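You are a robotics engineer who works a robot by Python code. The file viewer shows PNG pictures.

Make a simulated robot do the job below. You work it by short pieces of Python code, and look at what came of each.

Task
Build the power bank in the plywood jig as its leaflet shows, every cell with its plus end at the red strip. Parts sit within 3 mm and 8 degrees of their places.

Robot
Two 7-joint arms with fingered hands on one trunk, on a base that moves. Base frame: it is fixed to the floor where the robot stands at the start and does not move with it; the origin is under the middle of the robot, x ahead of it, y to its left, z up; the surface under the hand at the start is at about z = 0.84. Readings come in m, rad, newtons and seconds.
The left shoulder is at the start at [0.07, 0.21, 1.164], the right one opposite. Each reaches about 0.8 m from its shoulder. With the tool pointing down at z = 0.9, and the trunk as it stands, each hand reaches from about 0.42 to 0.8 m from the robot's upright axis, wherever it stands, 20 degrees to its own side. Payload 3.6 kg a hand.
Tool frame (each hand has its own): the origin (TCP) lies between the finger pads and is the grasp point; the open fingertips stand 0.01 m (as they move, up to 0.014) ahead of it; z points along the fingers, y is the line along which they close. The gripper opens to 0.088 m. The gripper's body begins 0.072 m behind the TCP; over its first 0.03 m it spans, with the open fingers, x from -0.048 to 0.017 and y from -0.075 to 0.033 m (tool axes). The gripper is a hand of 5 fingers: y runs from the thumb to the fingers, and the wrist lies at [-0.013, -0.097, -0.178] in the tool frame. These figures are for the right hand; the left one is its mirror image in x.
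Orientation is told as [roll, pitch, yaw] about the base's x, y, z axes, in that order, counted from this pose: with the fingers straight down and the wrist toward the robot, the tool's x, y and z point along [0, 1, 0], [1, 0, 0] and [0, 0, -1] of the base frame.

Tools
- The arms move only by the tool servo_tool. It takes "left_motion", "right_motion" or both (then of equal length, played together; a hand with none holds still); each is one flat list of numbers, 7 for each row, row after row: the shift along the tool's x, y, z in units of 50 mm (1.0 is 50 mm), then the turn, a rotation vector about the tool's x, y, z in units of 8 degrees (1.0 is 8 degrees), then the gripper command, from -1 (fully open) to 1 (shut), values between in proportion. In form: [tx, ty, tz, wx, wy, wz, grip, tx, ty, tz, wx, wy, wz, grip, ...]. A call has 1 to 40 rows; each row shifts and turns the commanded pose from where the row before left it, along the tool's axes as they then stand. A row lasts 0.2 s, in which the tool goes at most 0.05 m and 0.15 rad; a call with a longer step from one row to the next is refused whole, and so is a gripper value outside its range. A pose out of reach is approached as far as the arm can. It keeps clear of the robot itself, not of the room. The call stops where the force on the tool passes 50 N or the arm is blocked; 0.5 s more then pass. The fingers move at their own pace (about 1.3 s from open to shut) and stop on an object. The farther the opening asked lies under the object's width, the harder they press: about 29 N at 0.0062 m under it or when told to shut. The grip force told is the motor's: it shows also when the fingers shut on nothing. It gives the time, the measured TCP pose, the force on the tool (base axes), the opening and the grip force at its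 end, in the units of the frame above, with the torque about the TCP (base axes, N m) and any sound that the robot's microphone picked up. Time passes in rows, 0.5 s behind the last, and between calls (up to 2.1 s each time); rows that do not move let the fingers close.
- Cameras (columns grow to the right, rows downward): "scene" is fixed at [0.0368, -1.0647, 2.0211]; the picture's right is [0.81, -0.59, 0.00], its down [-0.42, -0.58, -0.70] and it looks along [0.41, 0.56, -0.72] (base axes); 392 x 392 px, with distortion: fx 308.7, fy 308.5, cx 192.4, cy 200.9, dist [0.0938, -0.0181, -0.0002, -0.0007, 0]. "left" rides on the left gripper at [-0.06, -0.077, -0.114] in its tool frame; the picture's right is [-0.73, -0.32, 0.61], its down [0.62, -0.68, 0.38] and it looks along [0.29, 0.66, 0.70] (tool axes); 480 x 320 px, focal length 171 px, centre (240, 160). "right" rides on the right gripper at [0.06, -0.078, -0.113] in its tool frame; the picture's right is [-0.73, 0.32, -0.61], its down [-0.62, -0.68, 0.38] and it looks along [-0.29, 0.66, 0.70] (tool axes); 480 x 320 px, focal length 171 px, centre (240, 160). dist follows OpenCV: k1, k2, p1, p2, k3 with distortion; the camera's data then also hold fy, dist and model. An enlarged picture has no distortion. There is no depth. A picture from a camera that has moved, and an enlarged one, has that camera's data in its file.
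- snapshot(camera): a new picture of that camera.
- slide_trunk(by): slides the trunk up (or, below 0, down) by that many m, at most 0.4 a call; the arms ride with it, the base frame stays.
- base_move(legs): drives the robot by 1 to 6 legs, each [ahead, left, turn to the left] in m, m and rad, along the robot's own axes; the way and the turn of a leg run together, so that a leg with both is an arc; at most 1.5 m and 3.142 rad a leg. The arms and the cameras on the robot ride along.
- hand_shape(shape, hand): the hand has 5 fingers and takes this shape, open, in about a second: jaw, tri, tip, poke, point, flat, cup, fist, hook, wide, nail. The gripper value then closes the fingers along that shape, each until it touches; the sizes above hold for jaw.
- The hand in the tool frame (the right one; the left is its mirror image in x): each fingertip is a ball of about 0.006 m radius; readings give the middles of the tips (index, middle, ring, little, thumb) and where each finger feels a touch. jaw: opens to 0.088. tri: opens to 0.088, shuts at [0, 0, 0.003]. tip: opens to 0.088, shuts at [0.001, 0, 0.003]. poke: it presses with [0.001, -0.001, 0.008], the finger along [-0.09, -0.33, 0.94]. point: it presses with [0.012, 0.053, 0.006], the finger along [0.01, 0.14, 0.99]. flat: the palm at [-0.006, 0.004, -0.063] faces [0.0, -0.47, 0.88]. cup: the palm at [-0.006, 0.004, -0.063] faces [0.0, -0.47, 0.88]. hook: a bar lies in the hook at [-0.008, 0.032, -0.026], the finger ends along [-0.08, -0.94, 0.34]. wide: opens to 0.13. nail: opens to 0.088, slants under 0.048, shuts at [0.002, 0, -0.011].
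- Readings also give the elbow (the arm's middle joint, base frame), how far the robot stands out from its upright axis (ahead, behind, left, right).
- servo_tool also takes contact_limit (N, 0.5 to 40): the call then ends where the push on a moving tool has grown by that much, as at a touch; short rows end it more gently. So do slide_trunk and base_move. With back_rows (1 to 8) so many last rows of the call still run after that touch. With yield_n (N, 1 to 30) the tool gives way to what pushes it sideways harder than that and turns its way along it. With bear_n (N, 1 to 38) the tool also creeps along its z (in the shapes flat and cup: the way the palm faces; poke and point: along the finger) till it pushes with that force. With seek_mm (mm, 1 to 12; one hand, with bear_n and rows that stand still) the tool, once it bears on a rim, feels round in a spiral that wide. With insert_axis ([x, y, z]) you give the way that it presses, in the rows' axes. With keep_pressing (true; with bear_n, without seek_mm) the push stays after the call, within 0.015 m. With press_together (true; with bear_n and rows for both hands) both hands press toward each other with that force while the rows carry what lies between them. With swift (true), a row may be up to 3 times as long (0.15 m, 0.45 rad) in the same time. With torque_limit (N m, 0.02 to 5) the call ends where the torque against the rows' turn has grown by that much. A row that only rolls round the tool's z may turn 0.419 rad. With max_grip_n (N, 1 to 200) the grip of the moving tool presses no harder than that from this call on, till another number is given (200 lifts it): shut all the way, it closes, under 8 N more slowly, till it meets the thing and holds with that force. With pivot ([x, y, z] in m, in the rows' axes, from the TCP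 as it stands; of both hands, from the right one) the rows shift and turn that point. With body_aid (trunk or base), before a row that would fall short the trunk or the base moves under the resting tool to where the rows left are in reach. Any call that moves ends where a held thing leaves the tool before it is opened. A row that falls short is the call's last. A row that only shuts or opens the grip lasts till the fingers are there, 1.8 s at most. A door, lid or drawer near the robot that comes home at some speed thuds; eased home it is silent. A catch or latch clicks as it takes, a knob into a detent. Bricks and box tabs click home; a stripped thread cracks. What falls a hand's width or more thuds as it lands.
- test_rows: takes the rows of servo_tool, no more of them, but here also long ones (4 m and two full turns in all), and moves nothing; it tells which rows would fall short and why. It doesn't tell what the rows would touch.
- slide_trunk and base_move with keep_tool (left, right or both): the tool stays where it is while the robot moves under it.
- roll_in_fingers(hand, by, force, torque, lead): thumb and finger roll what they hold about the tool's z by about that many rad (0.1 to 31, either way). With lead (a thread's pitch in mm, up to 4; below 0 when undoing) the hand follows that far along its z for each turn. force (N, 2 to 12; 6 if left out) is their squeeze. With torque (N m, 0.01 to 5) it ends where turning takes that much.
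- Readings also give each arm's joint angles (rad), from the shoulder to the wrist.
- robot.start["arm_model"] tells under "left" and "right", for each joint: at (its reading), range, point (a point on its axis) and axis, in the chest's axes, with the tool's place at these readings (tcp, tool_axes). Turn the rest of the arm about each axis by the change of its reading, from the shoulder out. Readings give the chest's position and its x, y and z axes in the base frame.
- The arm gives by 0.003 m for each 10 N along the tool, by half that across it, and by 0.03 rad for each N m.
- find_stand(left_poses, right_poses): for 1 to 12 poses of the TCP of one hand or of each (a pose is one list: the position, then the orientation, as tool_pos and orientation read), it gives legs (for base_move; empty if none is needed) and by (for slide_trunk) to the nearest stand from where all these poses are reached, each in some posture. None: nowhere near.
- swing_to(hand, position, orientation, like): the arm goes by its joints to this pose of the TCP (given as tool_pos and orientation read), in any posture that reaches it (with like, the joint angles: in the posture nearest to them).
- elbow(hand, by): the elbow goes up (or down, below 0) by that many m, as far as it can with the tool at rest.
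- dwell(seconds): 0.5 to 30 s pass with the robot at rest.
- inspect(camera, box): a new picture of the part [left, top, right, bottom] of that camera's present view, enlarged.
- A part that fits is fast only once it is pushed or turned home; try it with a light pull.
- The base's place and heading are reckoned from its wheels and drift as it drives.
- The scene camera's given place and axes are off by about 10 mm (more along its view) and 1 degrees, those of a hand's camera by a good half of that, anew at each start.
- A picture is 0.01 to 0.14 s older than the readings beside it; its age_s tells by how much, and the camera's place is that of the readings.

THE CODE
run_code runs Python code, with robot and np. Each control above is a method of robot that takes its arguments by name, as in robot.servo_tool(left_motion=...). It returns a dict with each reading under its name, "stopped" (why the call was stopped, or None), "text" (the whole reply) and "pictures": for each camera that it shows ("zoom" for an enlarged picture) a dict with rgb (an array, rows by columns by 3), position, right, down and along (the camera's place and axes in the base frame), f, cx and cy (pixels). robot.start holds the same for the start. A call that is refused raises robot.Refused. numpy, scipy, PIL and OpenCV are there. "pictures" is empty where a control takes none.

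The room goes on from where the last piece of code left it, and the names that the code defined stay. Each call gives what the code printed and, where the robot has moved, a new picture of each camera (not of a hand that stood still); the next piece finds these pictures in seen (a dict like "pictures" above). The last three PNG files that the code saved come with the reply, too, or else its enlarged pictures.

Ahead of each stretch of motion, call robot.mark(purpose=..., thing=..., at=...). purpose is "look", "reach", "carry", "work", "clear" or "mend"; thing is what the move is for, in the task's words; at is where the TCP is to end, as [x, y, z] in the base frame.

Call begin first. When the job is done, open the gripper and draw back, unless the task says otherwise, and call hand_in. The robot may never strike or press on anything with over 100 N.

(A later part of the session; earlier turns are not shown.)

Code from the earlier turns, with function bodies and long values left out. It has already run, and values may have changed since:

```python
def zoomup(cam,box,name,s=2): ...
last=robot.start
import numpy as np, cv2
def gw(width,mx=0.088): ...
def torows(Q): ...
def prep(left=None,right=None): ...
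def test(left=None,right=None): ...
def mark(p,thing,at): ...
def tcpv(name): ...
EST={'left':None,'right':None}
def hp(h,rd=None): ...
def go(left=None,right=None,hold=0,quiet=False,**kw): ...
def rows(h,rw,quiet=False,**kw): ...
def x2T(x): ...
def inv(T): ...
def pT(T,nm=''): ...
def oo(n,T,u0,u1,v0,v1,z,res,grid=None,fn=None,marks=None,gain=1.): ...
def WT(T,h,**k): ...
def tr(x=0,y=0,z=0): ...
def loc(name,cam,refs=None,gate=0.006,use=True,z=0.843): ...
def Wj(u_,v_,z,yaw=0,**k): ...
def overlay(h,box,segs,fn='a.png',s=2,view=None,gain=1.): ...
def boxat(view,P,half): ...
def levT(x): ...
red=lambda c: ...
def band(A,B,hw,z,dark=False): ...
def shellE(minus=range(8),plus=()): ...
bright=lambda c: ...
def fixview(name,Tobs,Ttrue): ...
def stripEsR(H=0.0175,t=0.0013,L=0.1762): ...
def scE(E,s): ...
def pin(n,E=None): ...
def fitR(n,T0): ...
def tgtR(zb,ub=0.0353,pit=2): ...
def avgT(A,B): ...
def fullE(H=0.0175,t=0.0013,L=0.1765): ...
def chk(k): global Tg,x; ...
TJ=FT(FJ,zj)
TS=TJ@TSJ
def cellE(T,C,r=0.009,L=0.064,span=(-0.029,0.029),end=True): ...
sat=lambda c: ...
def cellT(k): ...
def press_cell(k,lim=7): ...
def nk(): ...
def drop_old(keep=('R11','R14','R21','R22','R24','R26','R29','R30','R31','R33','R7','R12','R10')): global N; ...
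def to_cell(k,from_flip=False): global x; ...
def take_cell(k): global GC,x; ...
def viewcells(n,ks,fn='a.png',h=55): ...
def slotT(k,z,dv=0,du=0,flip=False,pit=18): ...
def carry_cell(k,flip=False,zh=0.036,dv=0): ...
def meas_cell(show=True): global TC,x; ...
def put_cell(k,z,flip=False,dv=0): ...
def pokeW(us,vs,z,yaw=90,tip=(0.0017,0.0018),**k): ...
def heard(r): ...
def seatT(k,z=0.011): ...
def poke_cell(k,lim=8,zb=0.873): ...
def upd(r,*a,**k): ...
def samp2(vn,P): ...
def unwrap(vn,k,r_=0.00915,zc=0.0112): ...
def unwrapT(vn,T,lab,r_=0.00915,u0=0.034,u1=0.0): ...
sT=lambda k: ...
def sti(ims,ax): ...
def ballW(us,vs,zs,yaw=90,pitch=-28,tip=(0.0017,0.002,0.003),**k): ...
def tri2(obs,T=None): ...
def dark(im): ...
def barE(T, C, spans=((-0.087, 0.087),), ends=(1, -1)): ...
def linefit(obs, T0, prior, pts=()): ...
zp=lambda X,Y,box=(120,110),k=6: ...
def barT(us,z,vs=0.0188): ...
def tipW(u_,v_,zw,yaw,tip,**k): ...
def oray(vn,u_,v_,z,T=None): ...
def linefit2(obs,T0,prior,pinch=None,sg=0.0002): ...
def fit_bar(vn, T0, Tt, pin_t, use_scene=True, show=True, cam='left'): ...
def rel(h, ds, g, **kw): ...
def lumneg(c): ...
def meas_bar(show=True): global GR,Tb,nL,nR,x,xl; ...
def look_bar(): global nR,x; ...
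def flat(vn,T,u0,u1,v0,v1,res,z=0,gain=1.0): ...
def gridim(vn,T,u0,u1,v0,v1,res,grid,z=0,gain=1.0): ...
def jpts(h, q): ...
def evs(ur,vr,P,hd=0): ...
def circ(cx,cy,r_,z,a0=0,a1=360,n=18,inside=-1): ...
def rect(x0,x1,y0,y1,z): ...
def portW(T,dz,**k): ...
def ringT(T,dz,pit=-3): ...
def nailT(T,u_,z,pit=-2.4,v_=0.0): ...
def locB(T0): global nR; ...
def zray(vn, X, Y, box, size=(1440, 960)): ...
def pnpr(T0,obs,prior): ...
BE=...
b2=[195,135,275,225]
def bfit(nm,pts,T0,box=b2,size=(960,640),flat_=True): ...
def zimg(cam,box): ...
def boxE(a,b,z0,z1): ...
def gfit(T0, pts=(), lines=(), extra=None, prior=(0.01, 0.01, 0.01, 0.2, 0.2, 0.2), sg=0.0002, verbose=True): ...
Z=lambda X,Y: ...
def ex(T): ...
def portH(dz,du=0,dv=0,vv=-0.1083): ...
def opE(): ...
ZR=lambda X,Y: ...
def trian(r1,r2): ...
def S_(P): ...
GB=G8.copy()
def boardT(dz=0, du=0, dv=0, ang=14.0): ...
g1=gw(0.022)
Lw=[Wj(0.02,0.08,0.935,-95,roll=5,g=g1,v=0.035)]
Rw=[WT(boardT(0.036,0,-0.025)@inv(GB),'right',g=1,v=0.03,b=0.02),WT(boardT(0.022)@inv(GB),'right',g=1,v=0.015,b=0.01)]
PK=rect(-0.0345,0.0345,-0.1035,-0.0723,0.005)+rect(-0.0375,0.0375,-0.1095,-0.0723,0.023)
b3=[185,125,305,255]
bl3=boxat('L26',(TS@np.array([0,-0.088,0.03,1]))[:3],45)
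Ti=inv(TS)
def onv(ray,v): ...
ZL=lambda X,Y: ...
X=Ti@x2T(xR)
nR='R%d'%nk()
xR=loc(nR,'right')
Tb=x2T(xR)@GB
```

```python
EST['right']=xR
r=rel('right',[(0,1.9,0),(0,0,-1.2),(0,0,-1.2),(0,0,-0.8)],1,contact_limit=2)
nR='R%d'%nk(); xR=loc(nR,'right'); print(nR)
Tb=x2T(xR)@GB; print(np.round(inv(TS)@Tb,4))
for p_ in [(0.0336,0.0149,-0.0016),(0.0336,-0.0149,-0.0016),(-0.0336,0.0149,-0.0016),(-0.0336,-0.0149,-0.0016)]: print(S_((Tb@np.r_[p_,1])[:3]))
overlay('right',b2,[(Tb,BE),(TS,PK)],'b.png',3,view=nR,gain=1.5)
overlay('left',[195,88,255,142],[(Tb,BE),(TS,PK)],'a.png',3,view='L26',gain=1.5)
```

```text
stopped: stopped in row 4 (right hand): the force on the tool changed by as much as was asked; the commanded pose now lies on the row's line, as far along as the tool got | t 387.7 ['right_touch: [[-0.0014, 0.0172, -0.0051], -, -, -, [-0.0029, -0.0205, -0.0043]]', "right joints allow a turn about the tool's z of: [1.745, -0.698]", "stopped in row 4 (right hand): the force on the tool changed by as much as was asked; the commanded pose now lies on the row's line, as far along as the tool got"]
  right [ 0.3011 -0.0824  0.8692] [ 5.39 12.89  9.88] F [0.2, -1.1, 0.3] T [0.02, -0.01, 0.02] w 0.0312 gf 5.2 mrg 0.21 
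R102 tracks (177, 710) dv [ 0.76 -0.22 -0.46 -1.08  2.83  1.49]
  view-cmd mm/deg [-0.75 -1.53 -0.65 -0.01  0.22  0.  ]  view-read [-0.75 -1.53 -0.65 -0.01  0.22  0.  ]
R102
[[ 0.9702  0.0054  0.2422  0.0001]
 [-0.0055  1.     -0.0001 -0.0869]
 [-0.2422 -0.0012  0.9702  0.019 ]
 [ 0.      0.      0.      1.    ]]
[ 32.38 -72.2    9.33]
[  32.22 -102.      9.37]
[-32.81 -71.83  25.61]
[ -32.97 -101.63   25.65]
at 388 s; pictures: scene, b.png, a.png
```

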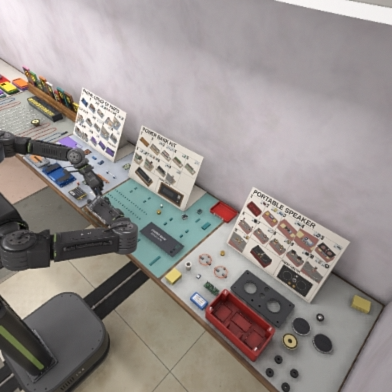

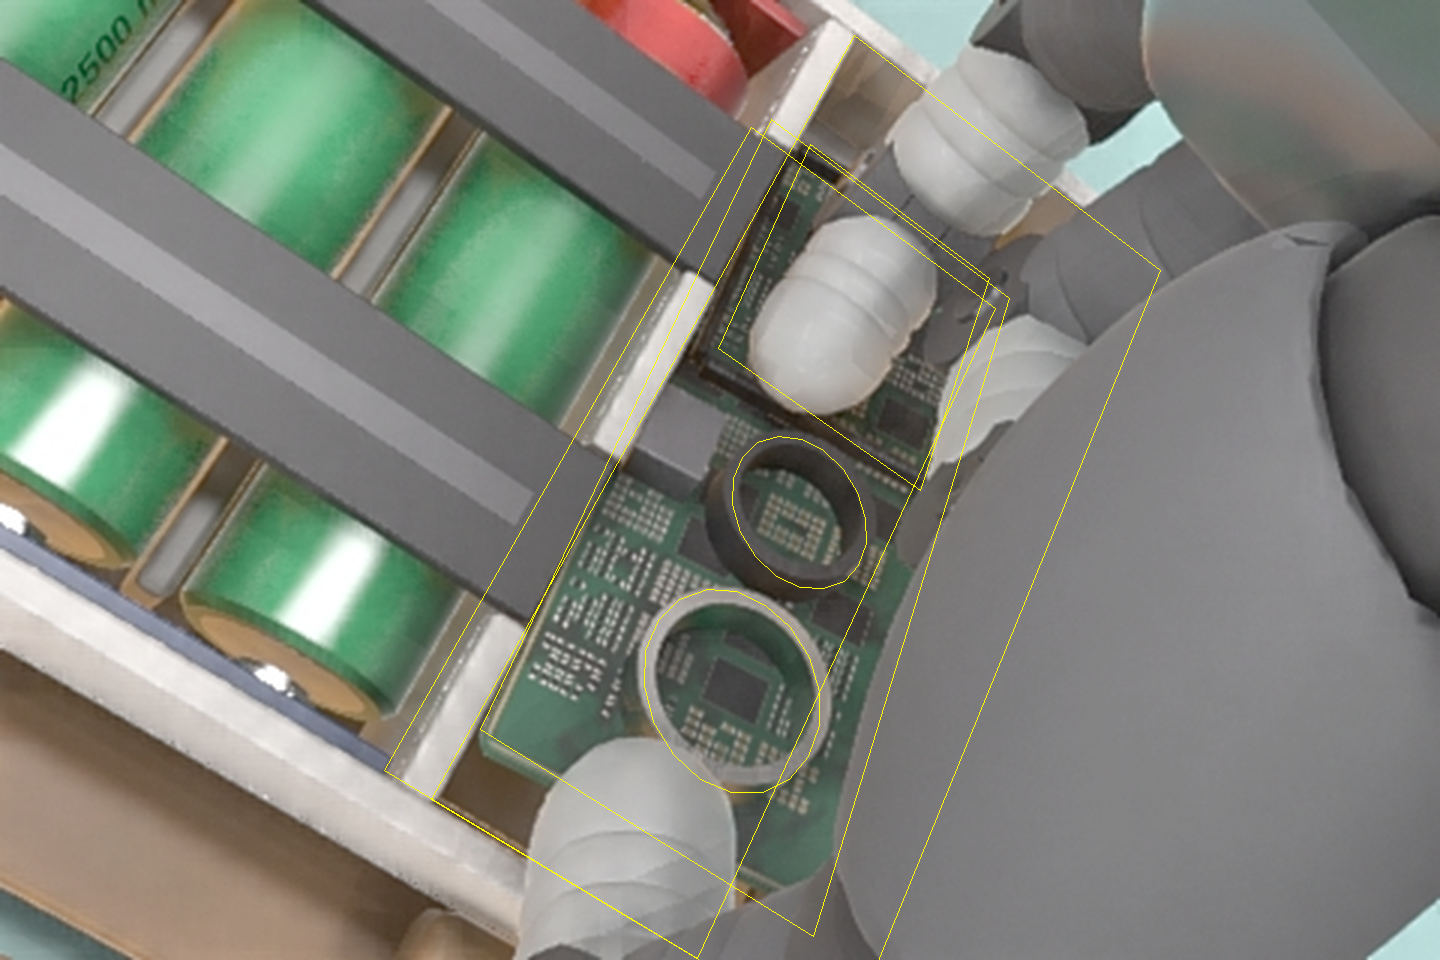

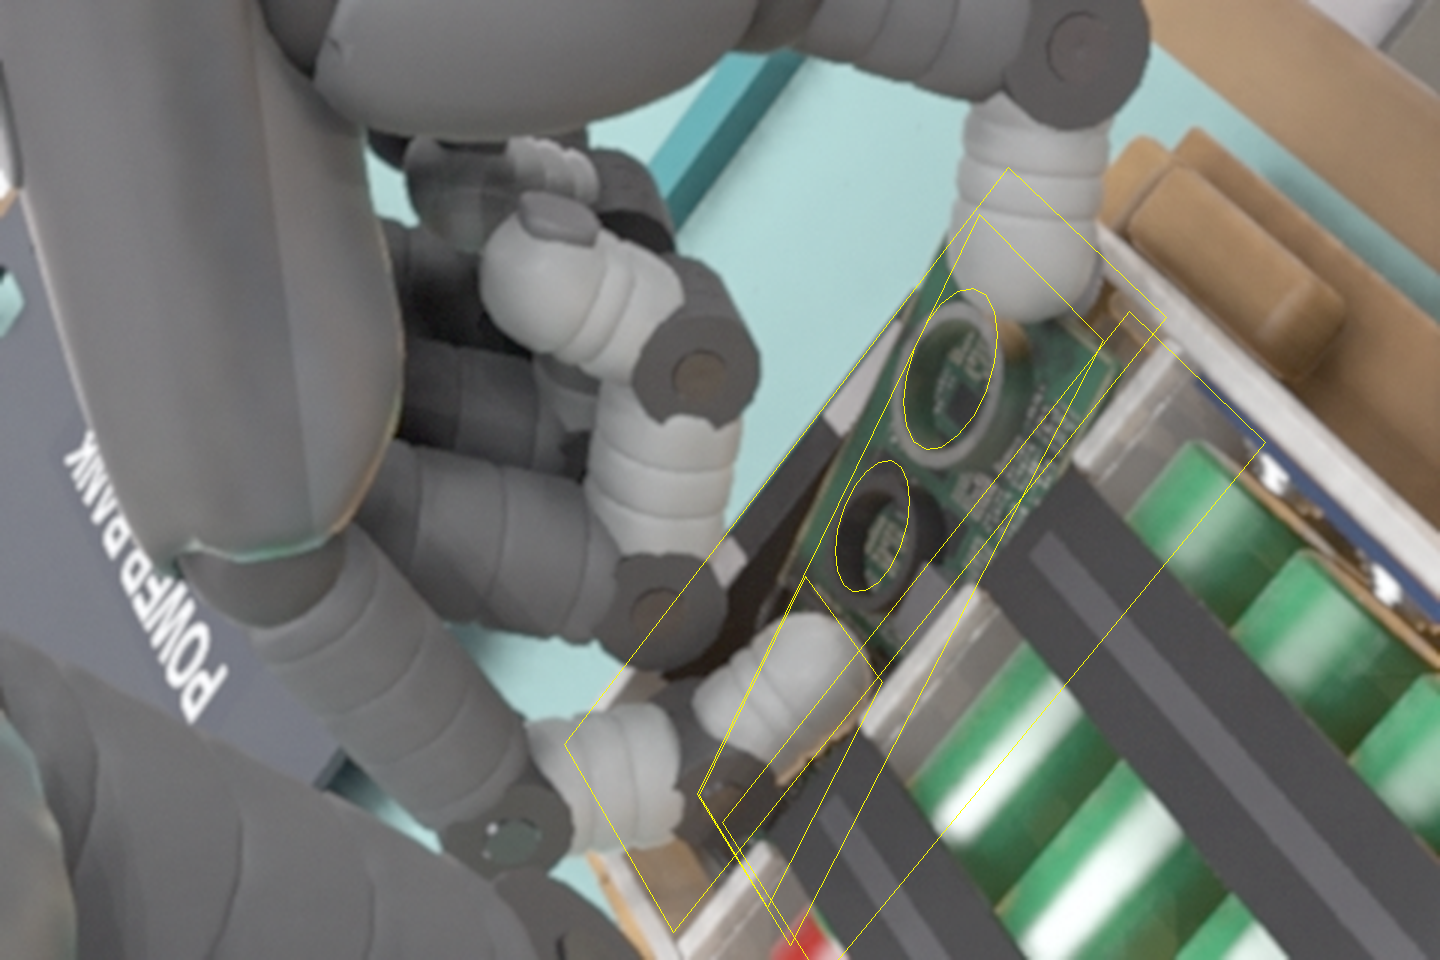

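```python
xL=loc('L27','left')
b4=[195,135,275,225]; bl4=[205,92,250,132]
zoomup('left',bl4,'a.png',3)
zoomup('right',[200,165,260,220],'b.png',3)
zoomup('right',[215,138,275,180],'c.png',3)
```

```text
L27 tracks (152, 386) dv [ 0.19 -0.27  0.99 -0.08  0.48  0.08]
  view-cmd mm/deg [-1.87  0.17  1.27  0.52 -0.03 -0.21]  view-read [ 0.1  -0.06  0.17  0.02 -0.03 -0.03]
at 388 s; pictures: a.png, b.png, c.png
```

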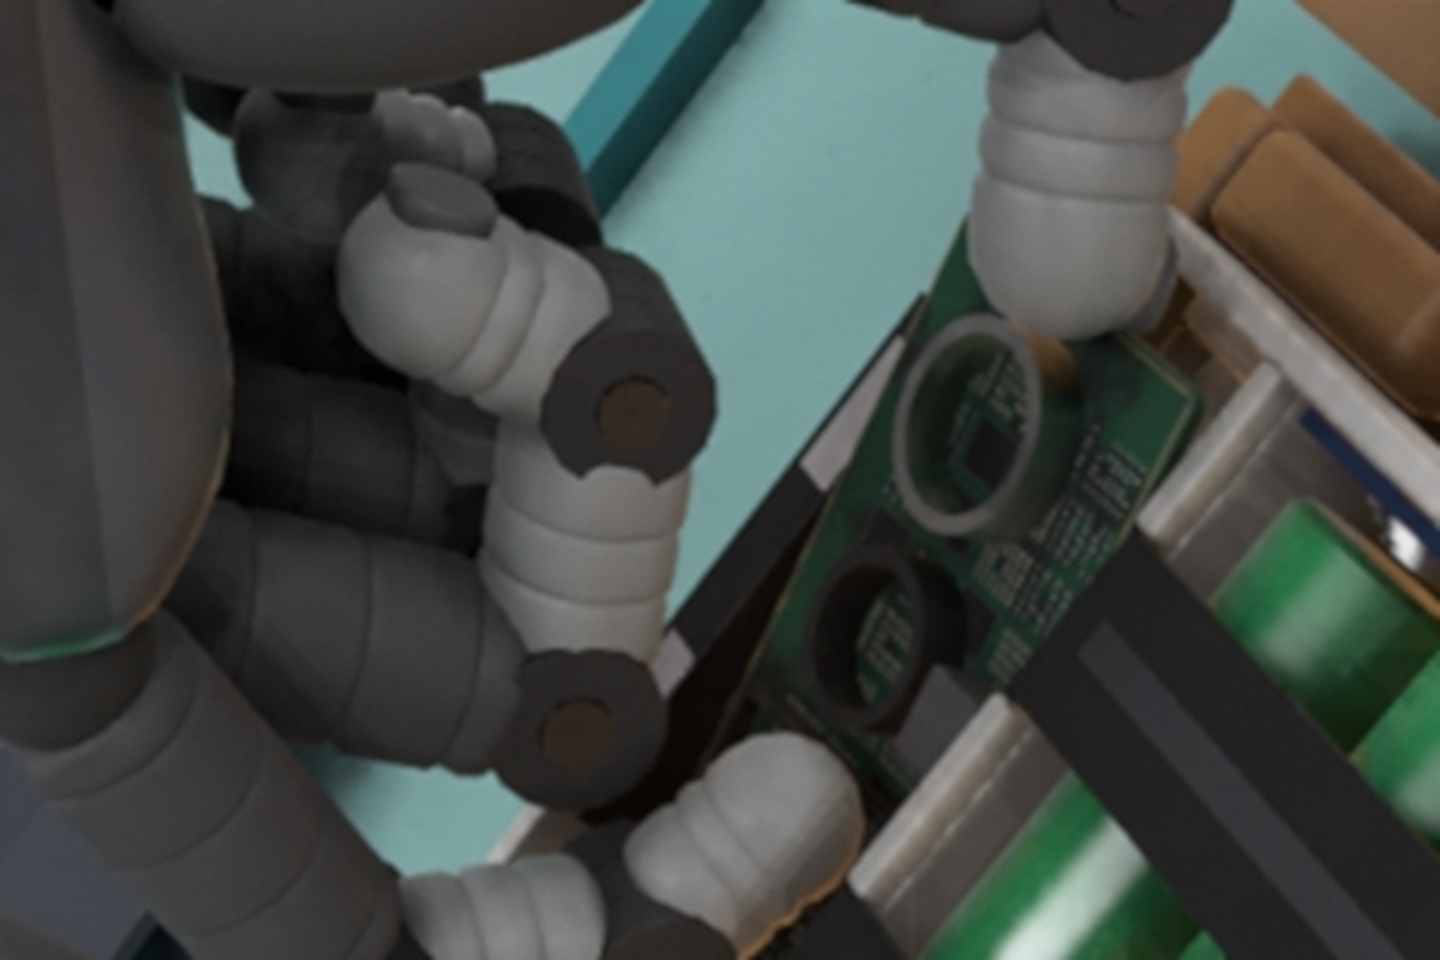

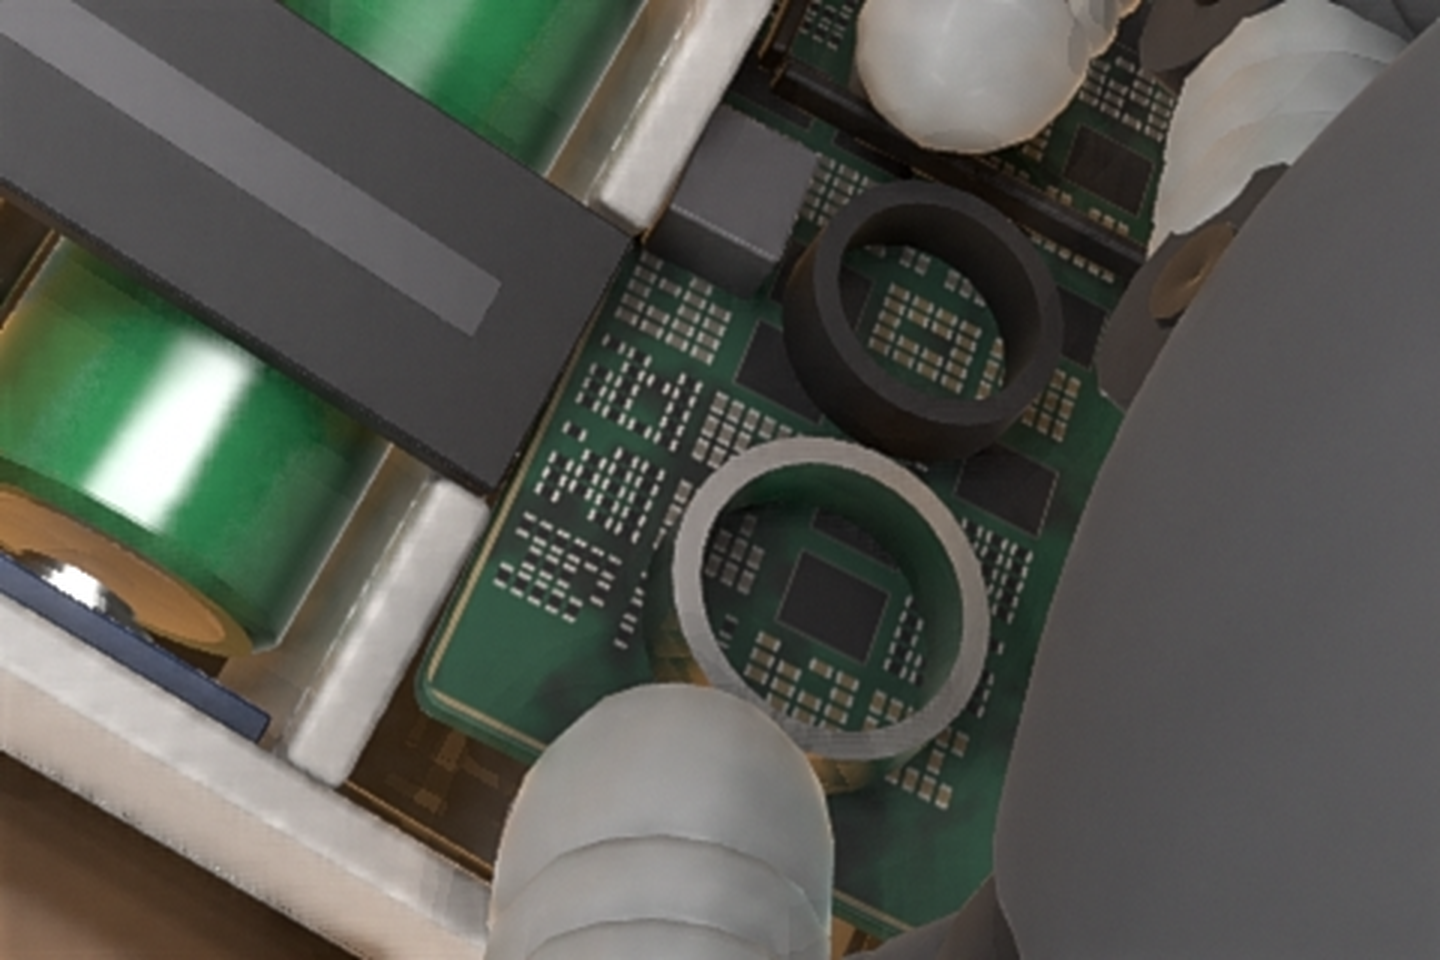

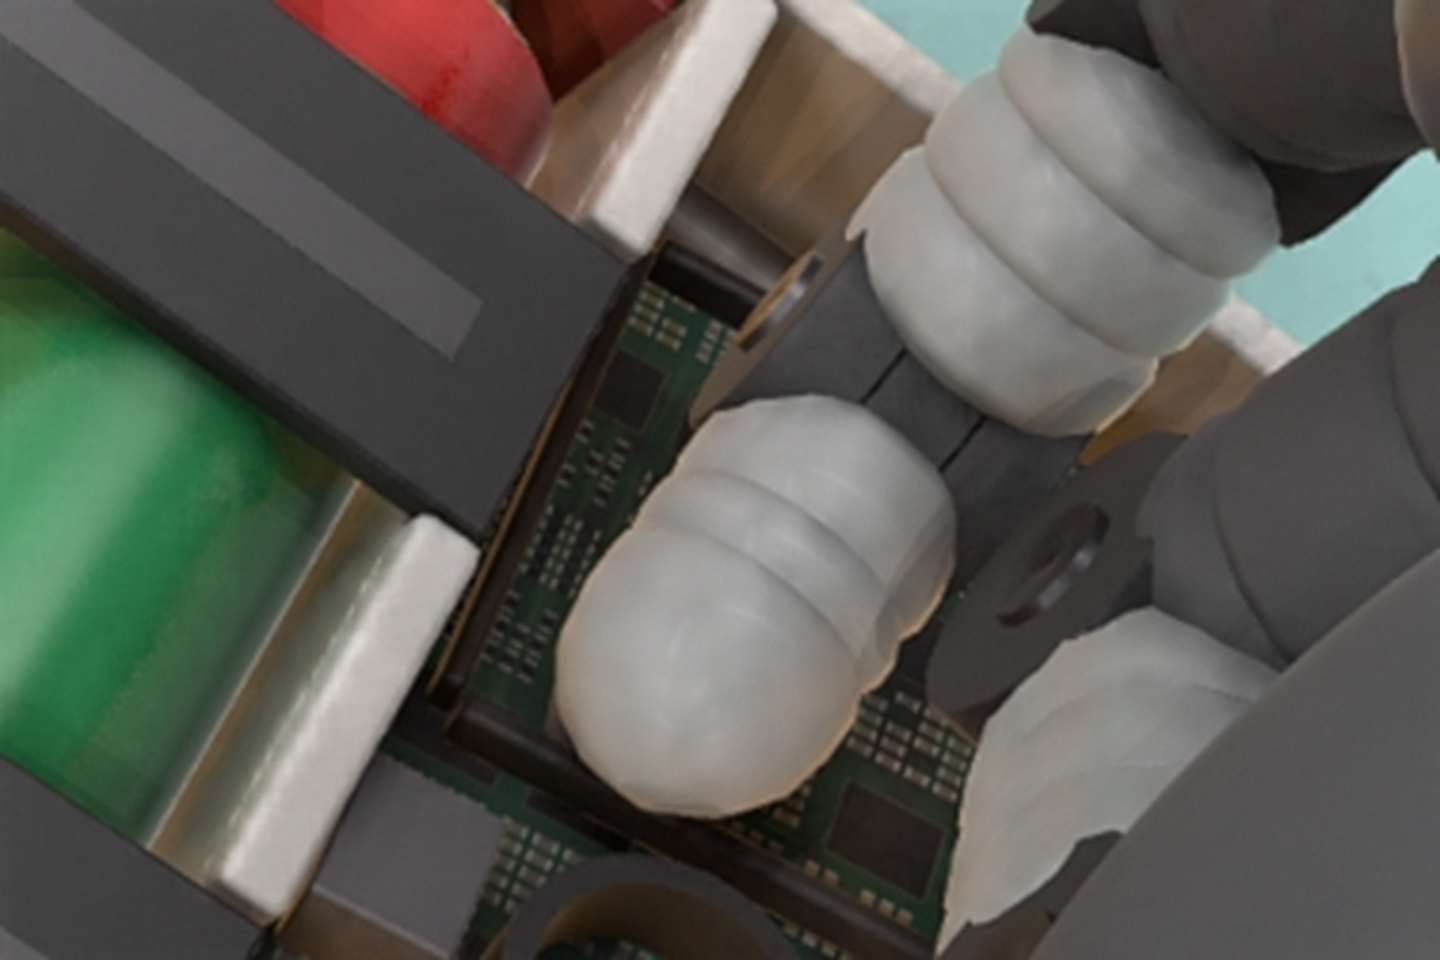

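```python
ZL=lambda X,Y:zray('L27',X,Y,bl4); ZB=lambda X,Y:zray(nR,X,Y,[200,165,260,220]); ZC=lambda X,Y:zray(nR,X,Y,[215,138,275,180])
A_,B_=0.0336,0.0149
for n_,l_,r_ in [('w',(968,425),(832,597)),('k',(868,640),(937,300)),('nl',(1197,392),(418,697))]:
    P,e=trian(ZL(*l_),ZB(*r_)); print(n_,S_(P),round(e*1000,2))
pts=[(ZL(968,425),(-0.0223,0,0.004)),(ZL(868,640),(-0.0053,0,0.004)),(ZL(1198,390),(-A_,B_,0)),(ZB(832,597),(-0.0223,0,0.004)),(ZB(937,300),(-0.0053,0,0.004)),(ZB(416,698),(-A_,B_,0)),
     (ZC(660,245),(0.0325,0.0115,0.002))]
lines=[(ZL(965,215),(-A_,-B_,0),(A_,-B_,0)),(ZL(755,665),(-A_,-B_,0),(A_,-B_,0)),(ZB(905,925),(-A_,-B_,0),(-A_,B_,0)),(ZB(520,470),(-A_,B_,0),(A_,B_,0)),(ZL(1140,505),(-A_,B_,0),(A_,B_,0))]
Tb2=gfit(Tb,pts,lines,prior=(0.01,0.01,0.01,0.5,0.5,0.5)); M=inv(TS)@Tb2; print(np.round(M,4)); print('roll',np.degrees(np.arcsin(M[2,1])))
for p_ in [(A_,B_,-0.0016),(A_,-B_,-0.0016),(-A_,B_,-0.0016),(-A_,-B_,-0.0016)]: print(S_((Tb2@np.r_[p_,1])[:3]))
print(np.round(inv(x2T(xR))@Tb2,4))
overlay('left',bl4,[(Tb2,BE),(TS,PK)],'a.png',3,view='L27',gain=1.5)
```

```text
w [-20.16 -86.96  28.62] 0.21
k [ -3.5  -86.78  24.26] 0.08
nl [-32.66 -73.21  24.75] 0.23
pt res [0.17 0.14 0.13 0.3  0.12 0.28 0.14] line res [-0.02 -0.06  0.28 -0.06  0.06] extra []
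 sd [0.11 0.12 0.14 0.46 0.28 0.22]
[[ 0.9693 -0.0519  0.2403  0.0006]
 [ 0.0073  0.9831  0.1829 -0.0875]
 [-0.2457 -0.1755  0.9533  0.0192]
 [ 0.      0.      0.      1.    ]]
roll -10.109581050681816
[ 32.04 -72.93   6.83]
[  33.59 -102.22   12.06]
[-33.1  -73.42  23.34]
[ -31.55 -102.71   28.57]
[[ 0.0146  0.9609  0.2767 -0.005 ]
 [ 0.9995 -0.0215  0.0222  0.014 ]
 [ 0.0273  0.2762 -0.9607 -0.002 ]
 [ 0.      0.      0.      1.    ]]
at 388 s; pictures: a.png
```

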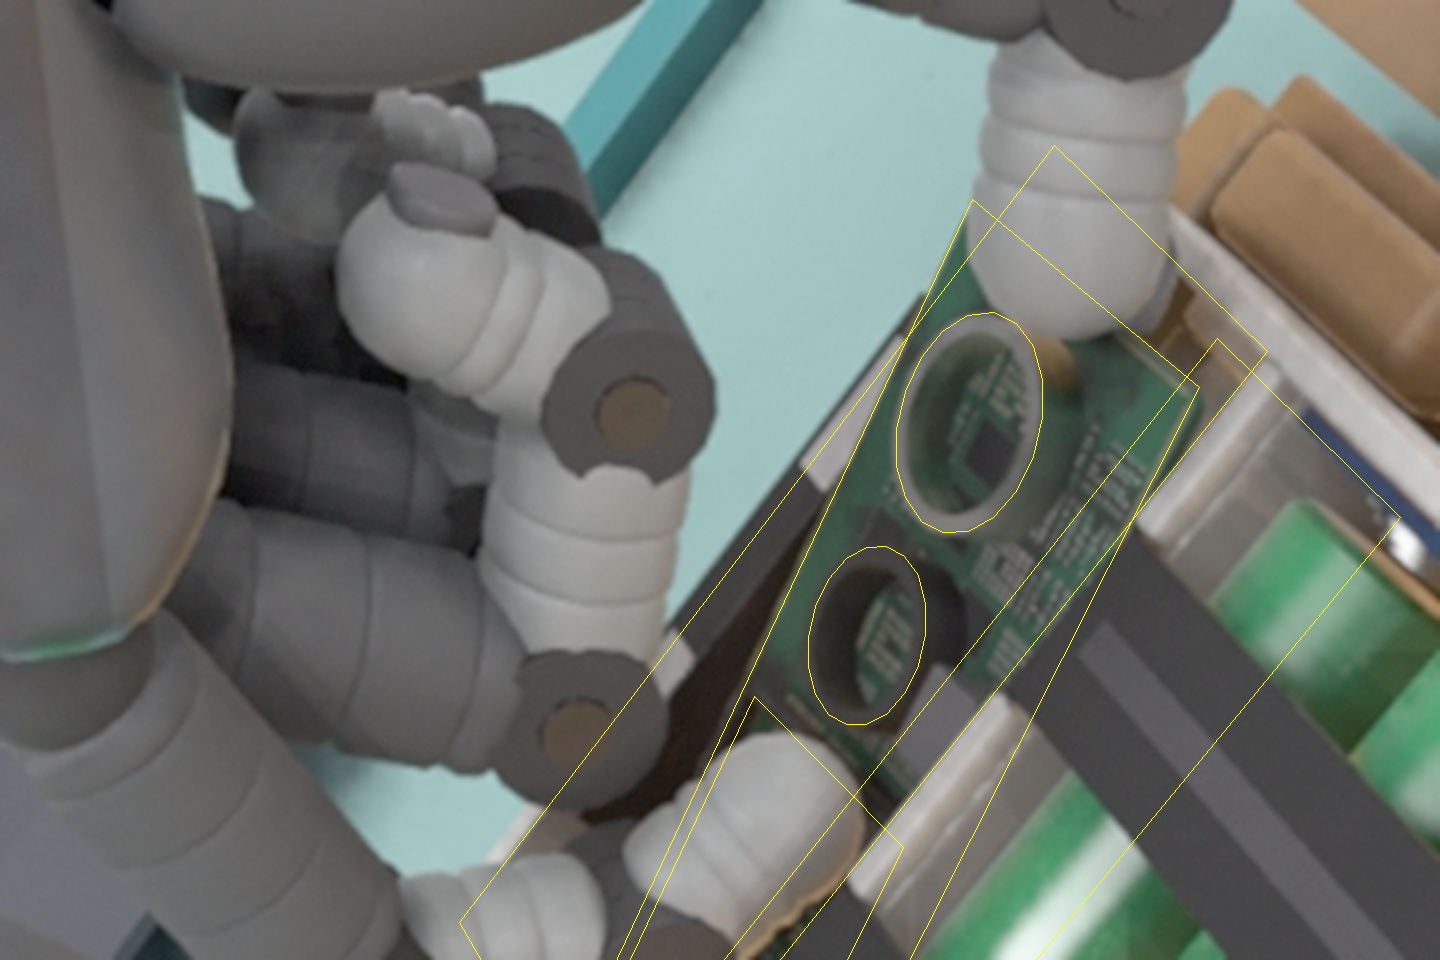

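```python
EST['right']=xR
g0=gw(0.040)
r=rows('right',[[0,0,0,0,0,0,g0]])
zoomup('right',b3,'b.png',3)
```

```text
stopped: None | t 388.7 ['right_mean force: [0.21, -0.22, -0.17]', "right joints allow a turn about the tool's z of: [1.745, -0.698]"]
  right [ 0.3011 -0.0814  0.8674] [ 5.33 12.95  9.94] F [0.2, -0.4, 0.6] T [0.05, 0.0, 0.01] w 0.0405 gf 0.1 mrg 0.21
at 389 s; pictures: scene, right, b.png
```

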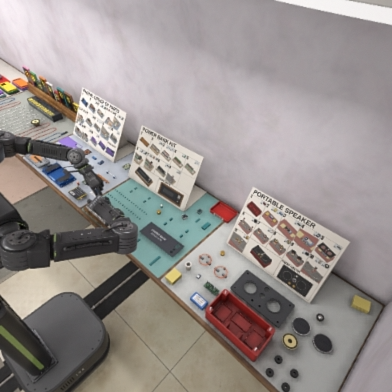

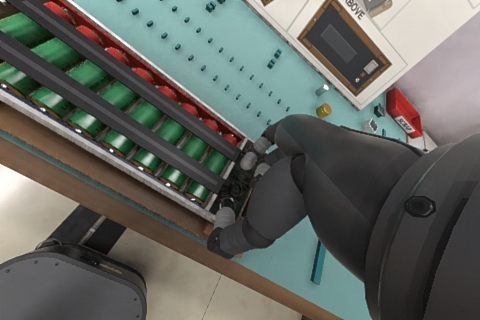

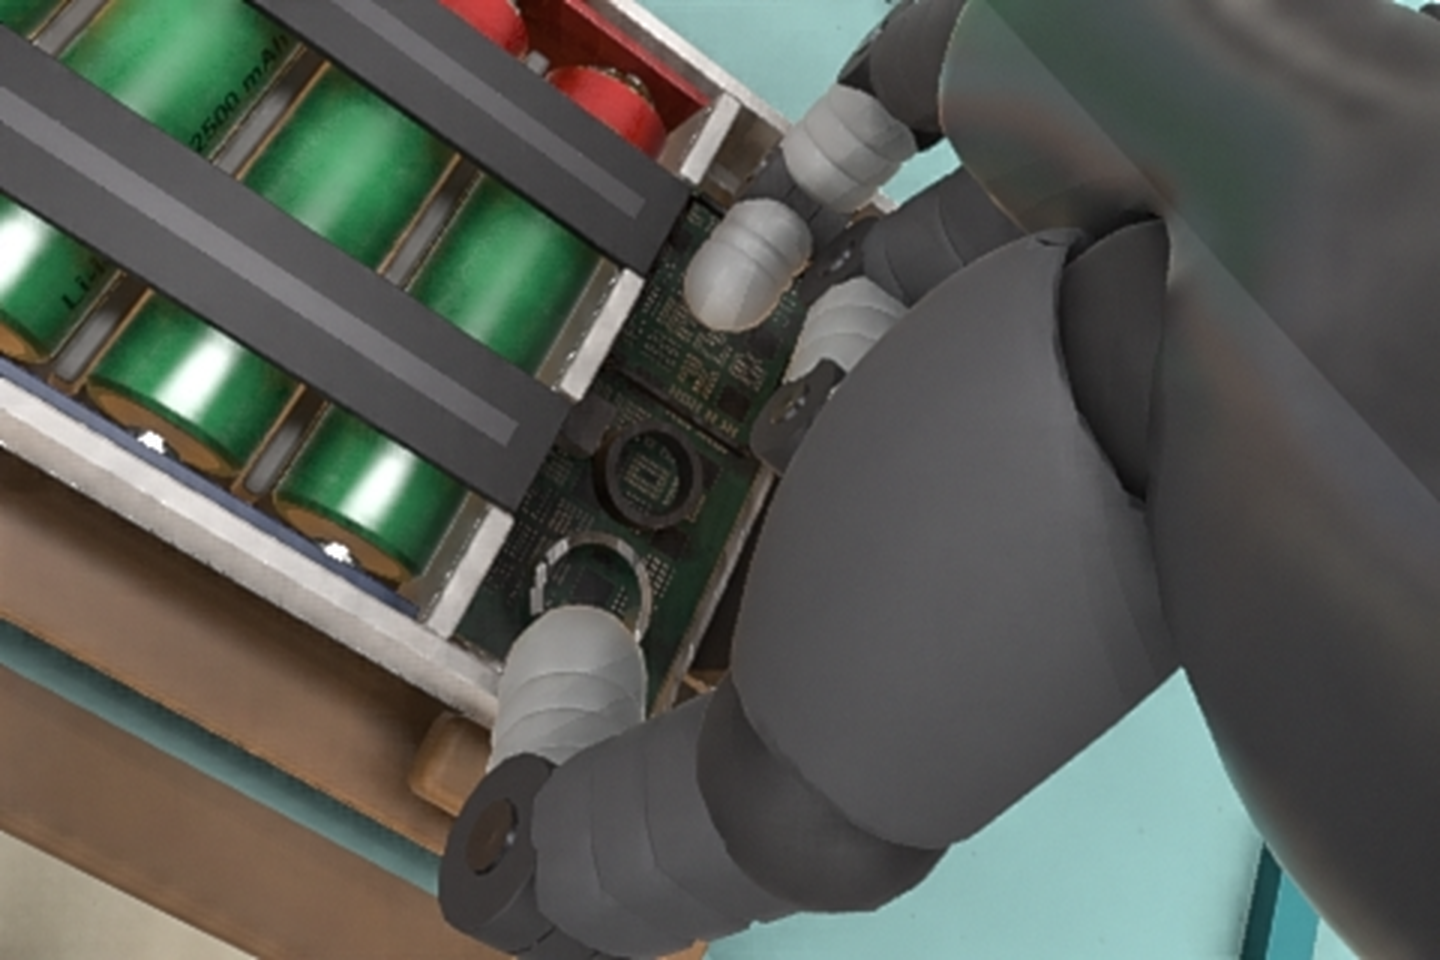

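```python
nR='R%d'%nk(); xR=loc(nR,'right'); print(nR)
Tb0=TS@tr(0,-0.088,0.0066)
b5=[205,140,270,220]
overlay('right',b5,[(Tb0,BE)],'b.png',3,view=nR,gain=2.0)
oo(nR,TS,-0.045,0.045,-0.118,-0.06,0.0066,0.0001,grid=0.005,fn='a.png',gain=2.0);
```

```text
R103 tracks (178, 873) dv [-0.61 -0.76  0.03  0.62  3.32 -0.41]
  view-cmd mm/deg [-0.08 -1.91  0.82  0.04  0.16 -0.04]  view-read [-0.08 -1.91  0.82  0.04  0.16 -0.04]
R103
at 389 s; pictures: b.png, a.png
```

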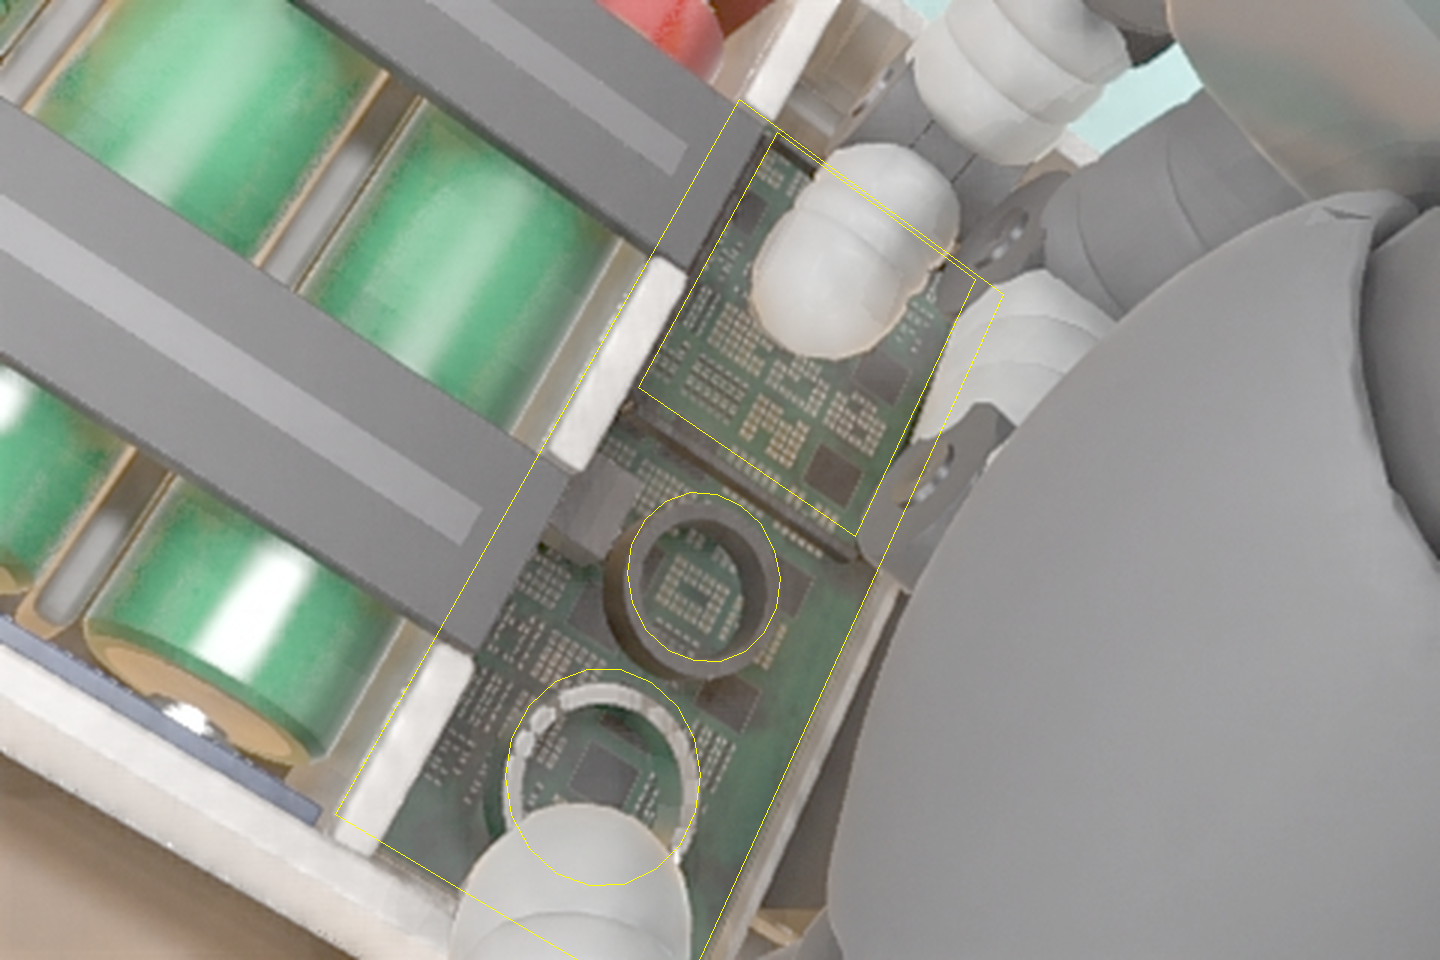

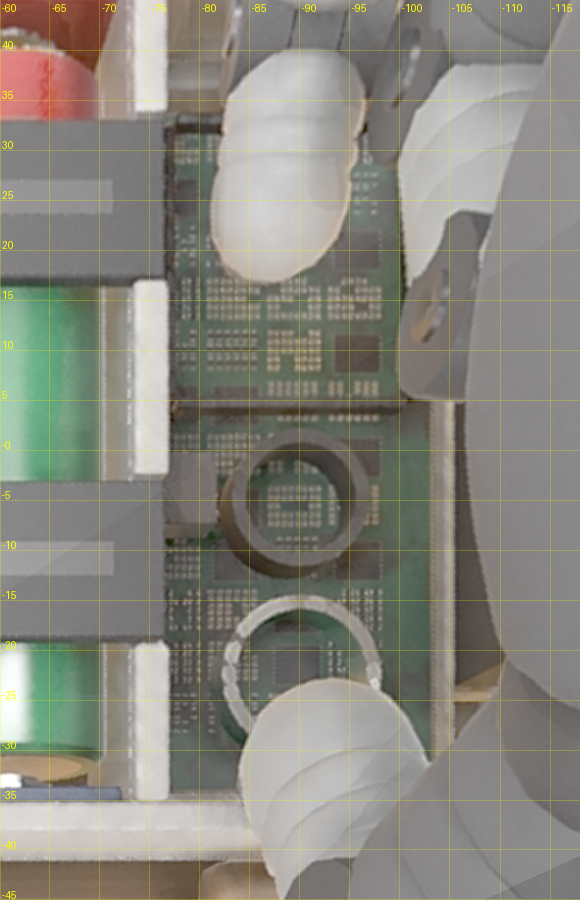

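```python
X=Ti@x2T(tcpv('R102')); Xi=inv(X)
def ontool(ray,xt):
    Tt=Xi@Ti; C=(Tt@np.r_[ray[0],1])[:3]; d=Tt[:3,:3]@ray[1]; return np.round((C+d*(xt-C[0])/d[0])*1000,1)
ZL=lambda X_,Y_:zray('L27',X_,Y_,bl4)
print('mid PIP',ontool(ZL(578,730),-0.002),'mid DIP',ontool(ZL(632,410),-0.002),'mid PIP rim',ontool(ZL(665,720),-0.002))
Z2=lambda X_,Y_:zray('L27',X_,Y_,[195,88,255,142])
print('idx DIP',ontool(Z2(718,795),0.007),'idx PIP',ontool(Z2(515,835),0.007),'thumb IP',ontool(Z2(1078,48),0.007))
print(last['right_fingertips'])
```

```text
mid PIP [ -2.   22.2 -24. ] mid DIP [ -2.   -0.6 -30.7] mid PIP rim [ -2.   19.3 -18.3]
idx DIP [  7.   34.6 -13.9] idx PIP [  7.   45.2 -31.1] thumb IP [  7.  -42.1 -16. ]
[[-0.0001, 0.0259, -0.0104], [-0.007, -0.0025, -0.0424], [-0.0207, -0.0041, -0.0504], [-0.0297, -0.0075, -0.0553], [0.0011, -0.0272, -0.0108]]
at 389 s; pictures: none, as the robot has not moved
```

```python
EST['right']=xR
def handS(us,vs,zs,yaw=0,pitch=0,roll=0,tip=(0,0,0)):
    # hand pose (4x4, world) that puts the tool point 'tip' at shell coords (m)
    R=TJ[:3,:3]@x2T(np.r_[0,0,0,np.radians([roll,pitch,yaw])])[:3,:3]
    P=(TS@np.array([us,vs,zs,1]))[:3]
    T=np.eye(4); T[:3,:3]=R; T[:3,3]=P-R@np.array(tip); return T
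tipN=(0.001,0,-0.005)
H1=handS(-0.006,-0.087,0.021,0,4,-1,tipN); H2=handS(-0.006,-0.087,0.016,0,2,-4,tipN)
pT(H2); print(hp('right'))
evs(-0.478,-0.004,[('right','p',-0.006,-0.087,0.855,0,2,-4)],0)
g2=gw(0.008)
Rw=[WT(H1,'right',g=g2,v=0.004,b=0.002,w=0.05),WT(H2,'right',g=g2,v=0.004,b=0.002,w=0.05)]
t_=test(right=Rw)
q=prep(right=Rw); print(np.round(torows(q['right']),2))
```

```text
[308.5 -88.7 858.8] rpy [-178.      4.    100.61]
[ 0.301  -0.0833  0.8682  0.0937  0.2288  0.1728]
(-0.478, -0.004, 0) p 0.21
rows 7 every row is in reach
right fingertips at the last pose, as now bent (base frame): [[0.339, -0.07, 0.868], [0.313, -0.081, 0.901], [0.315, -0.094, 0.91], [0.313, -0.103, 0.916], [0.287, -0.081, 0.87]]
[[-0.01  0.01  0.   -0.09 -0.06 -0.01  0.15]
 [-0.03  0.03  0.01 -0.25 -0.18 -0.03  0.31]
 [-0.03  0.03  0.01 -0.27 -0.19 -0.03  0.48]
 [-0.03  0.03  0.02 -0.27 -0.19 -0.02  0.66]
 [-0.03  0.03  0.02 -0.27 -0.2  -0.01  0.82]
 [-0.    0.01  0.07 -0.17 -0.26  0.01  0.82]
 [ 0.    0.    0.02 -0.06 -0.09  0.    0.82]]
at 389 s; pictures: scene
```

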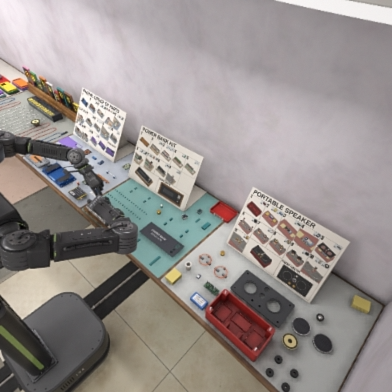

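```python
mark('work','green board',handS(-0.006,-0.087,0.0106,0,2,-4,tipN)[:3,3])
r=go(right=Rw)
r=rel('right',[(0,0,-2.5),(0,0,-2.5),(0,0,-2),(0,0,-1.5),(0,0,-1.5),(0,0,-1)],g2,contact_limit=7)
zoomup('right',b3,'b.png',3); zoomup('left',[195,88,255,142],'a.png',2)
```

```text
stopped: None | t 390.8 ['right_touch: [-, -, -, -, [0.0009, -0.0312, -0.0117]]', "right joints allow a turn about the tool's z of: [1.571, -1.047]"]
  right [ 0.3064 -0.0866  0.8615] [-3.72  2.12 10.46] F [-1.5, -0.8, 4.7] T [-0.02, 0.19, -0.01] w 0.0091 gf 0.0 mrg 0.04 
  err mm/deg right [-2.06  2.1   2.7   0.28  0.12 -0.01]
stopped: stopped in row 3 (right hand): the force on the tool changed by as much as was asked; the commanded pose now lies on the row's line, as far along as the tool got | t 391.9 ["right joints allow a turn about the tool's z of: [1.571, -1.047]", "stopped in row 3 (right hand): the force on the tool changed by as much as was asked; the commanded pose now lies on the row's line, as far along as the tool got"]
  right [ 0.307  -0.0858  0.8622] [-4.01  2.18 10.46] F [-0.3, -0.3, -0.7] T [-0.02, -0.04, -0.02] w 0.0073 gf 0.1 mrg 0.03
at 392 s; pictures: scene, right, b.png, a.png
```

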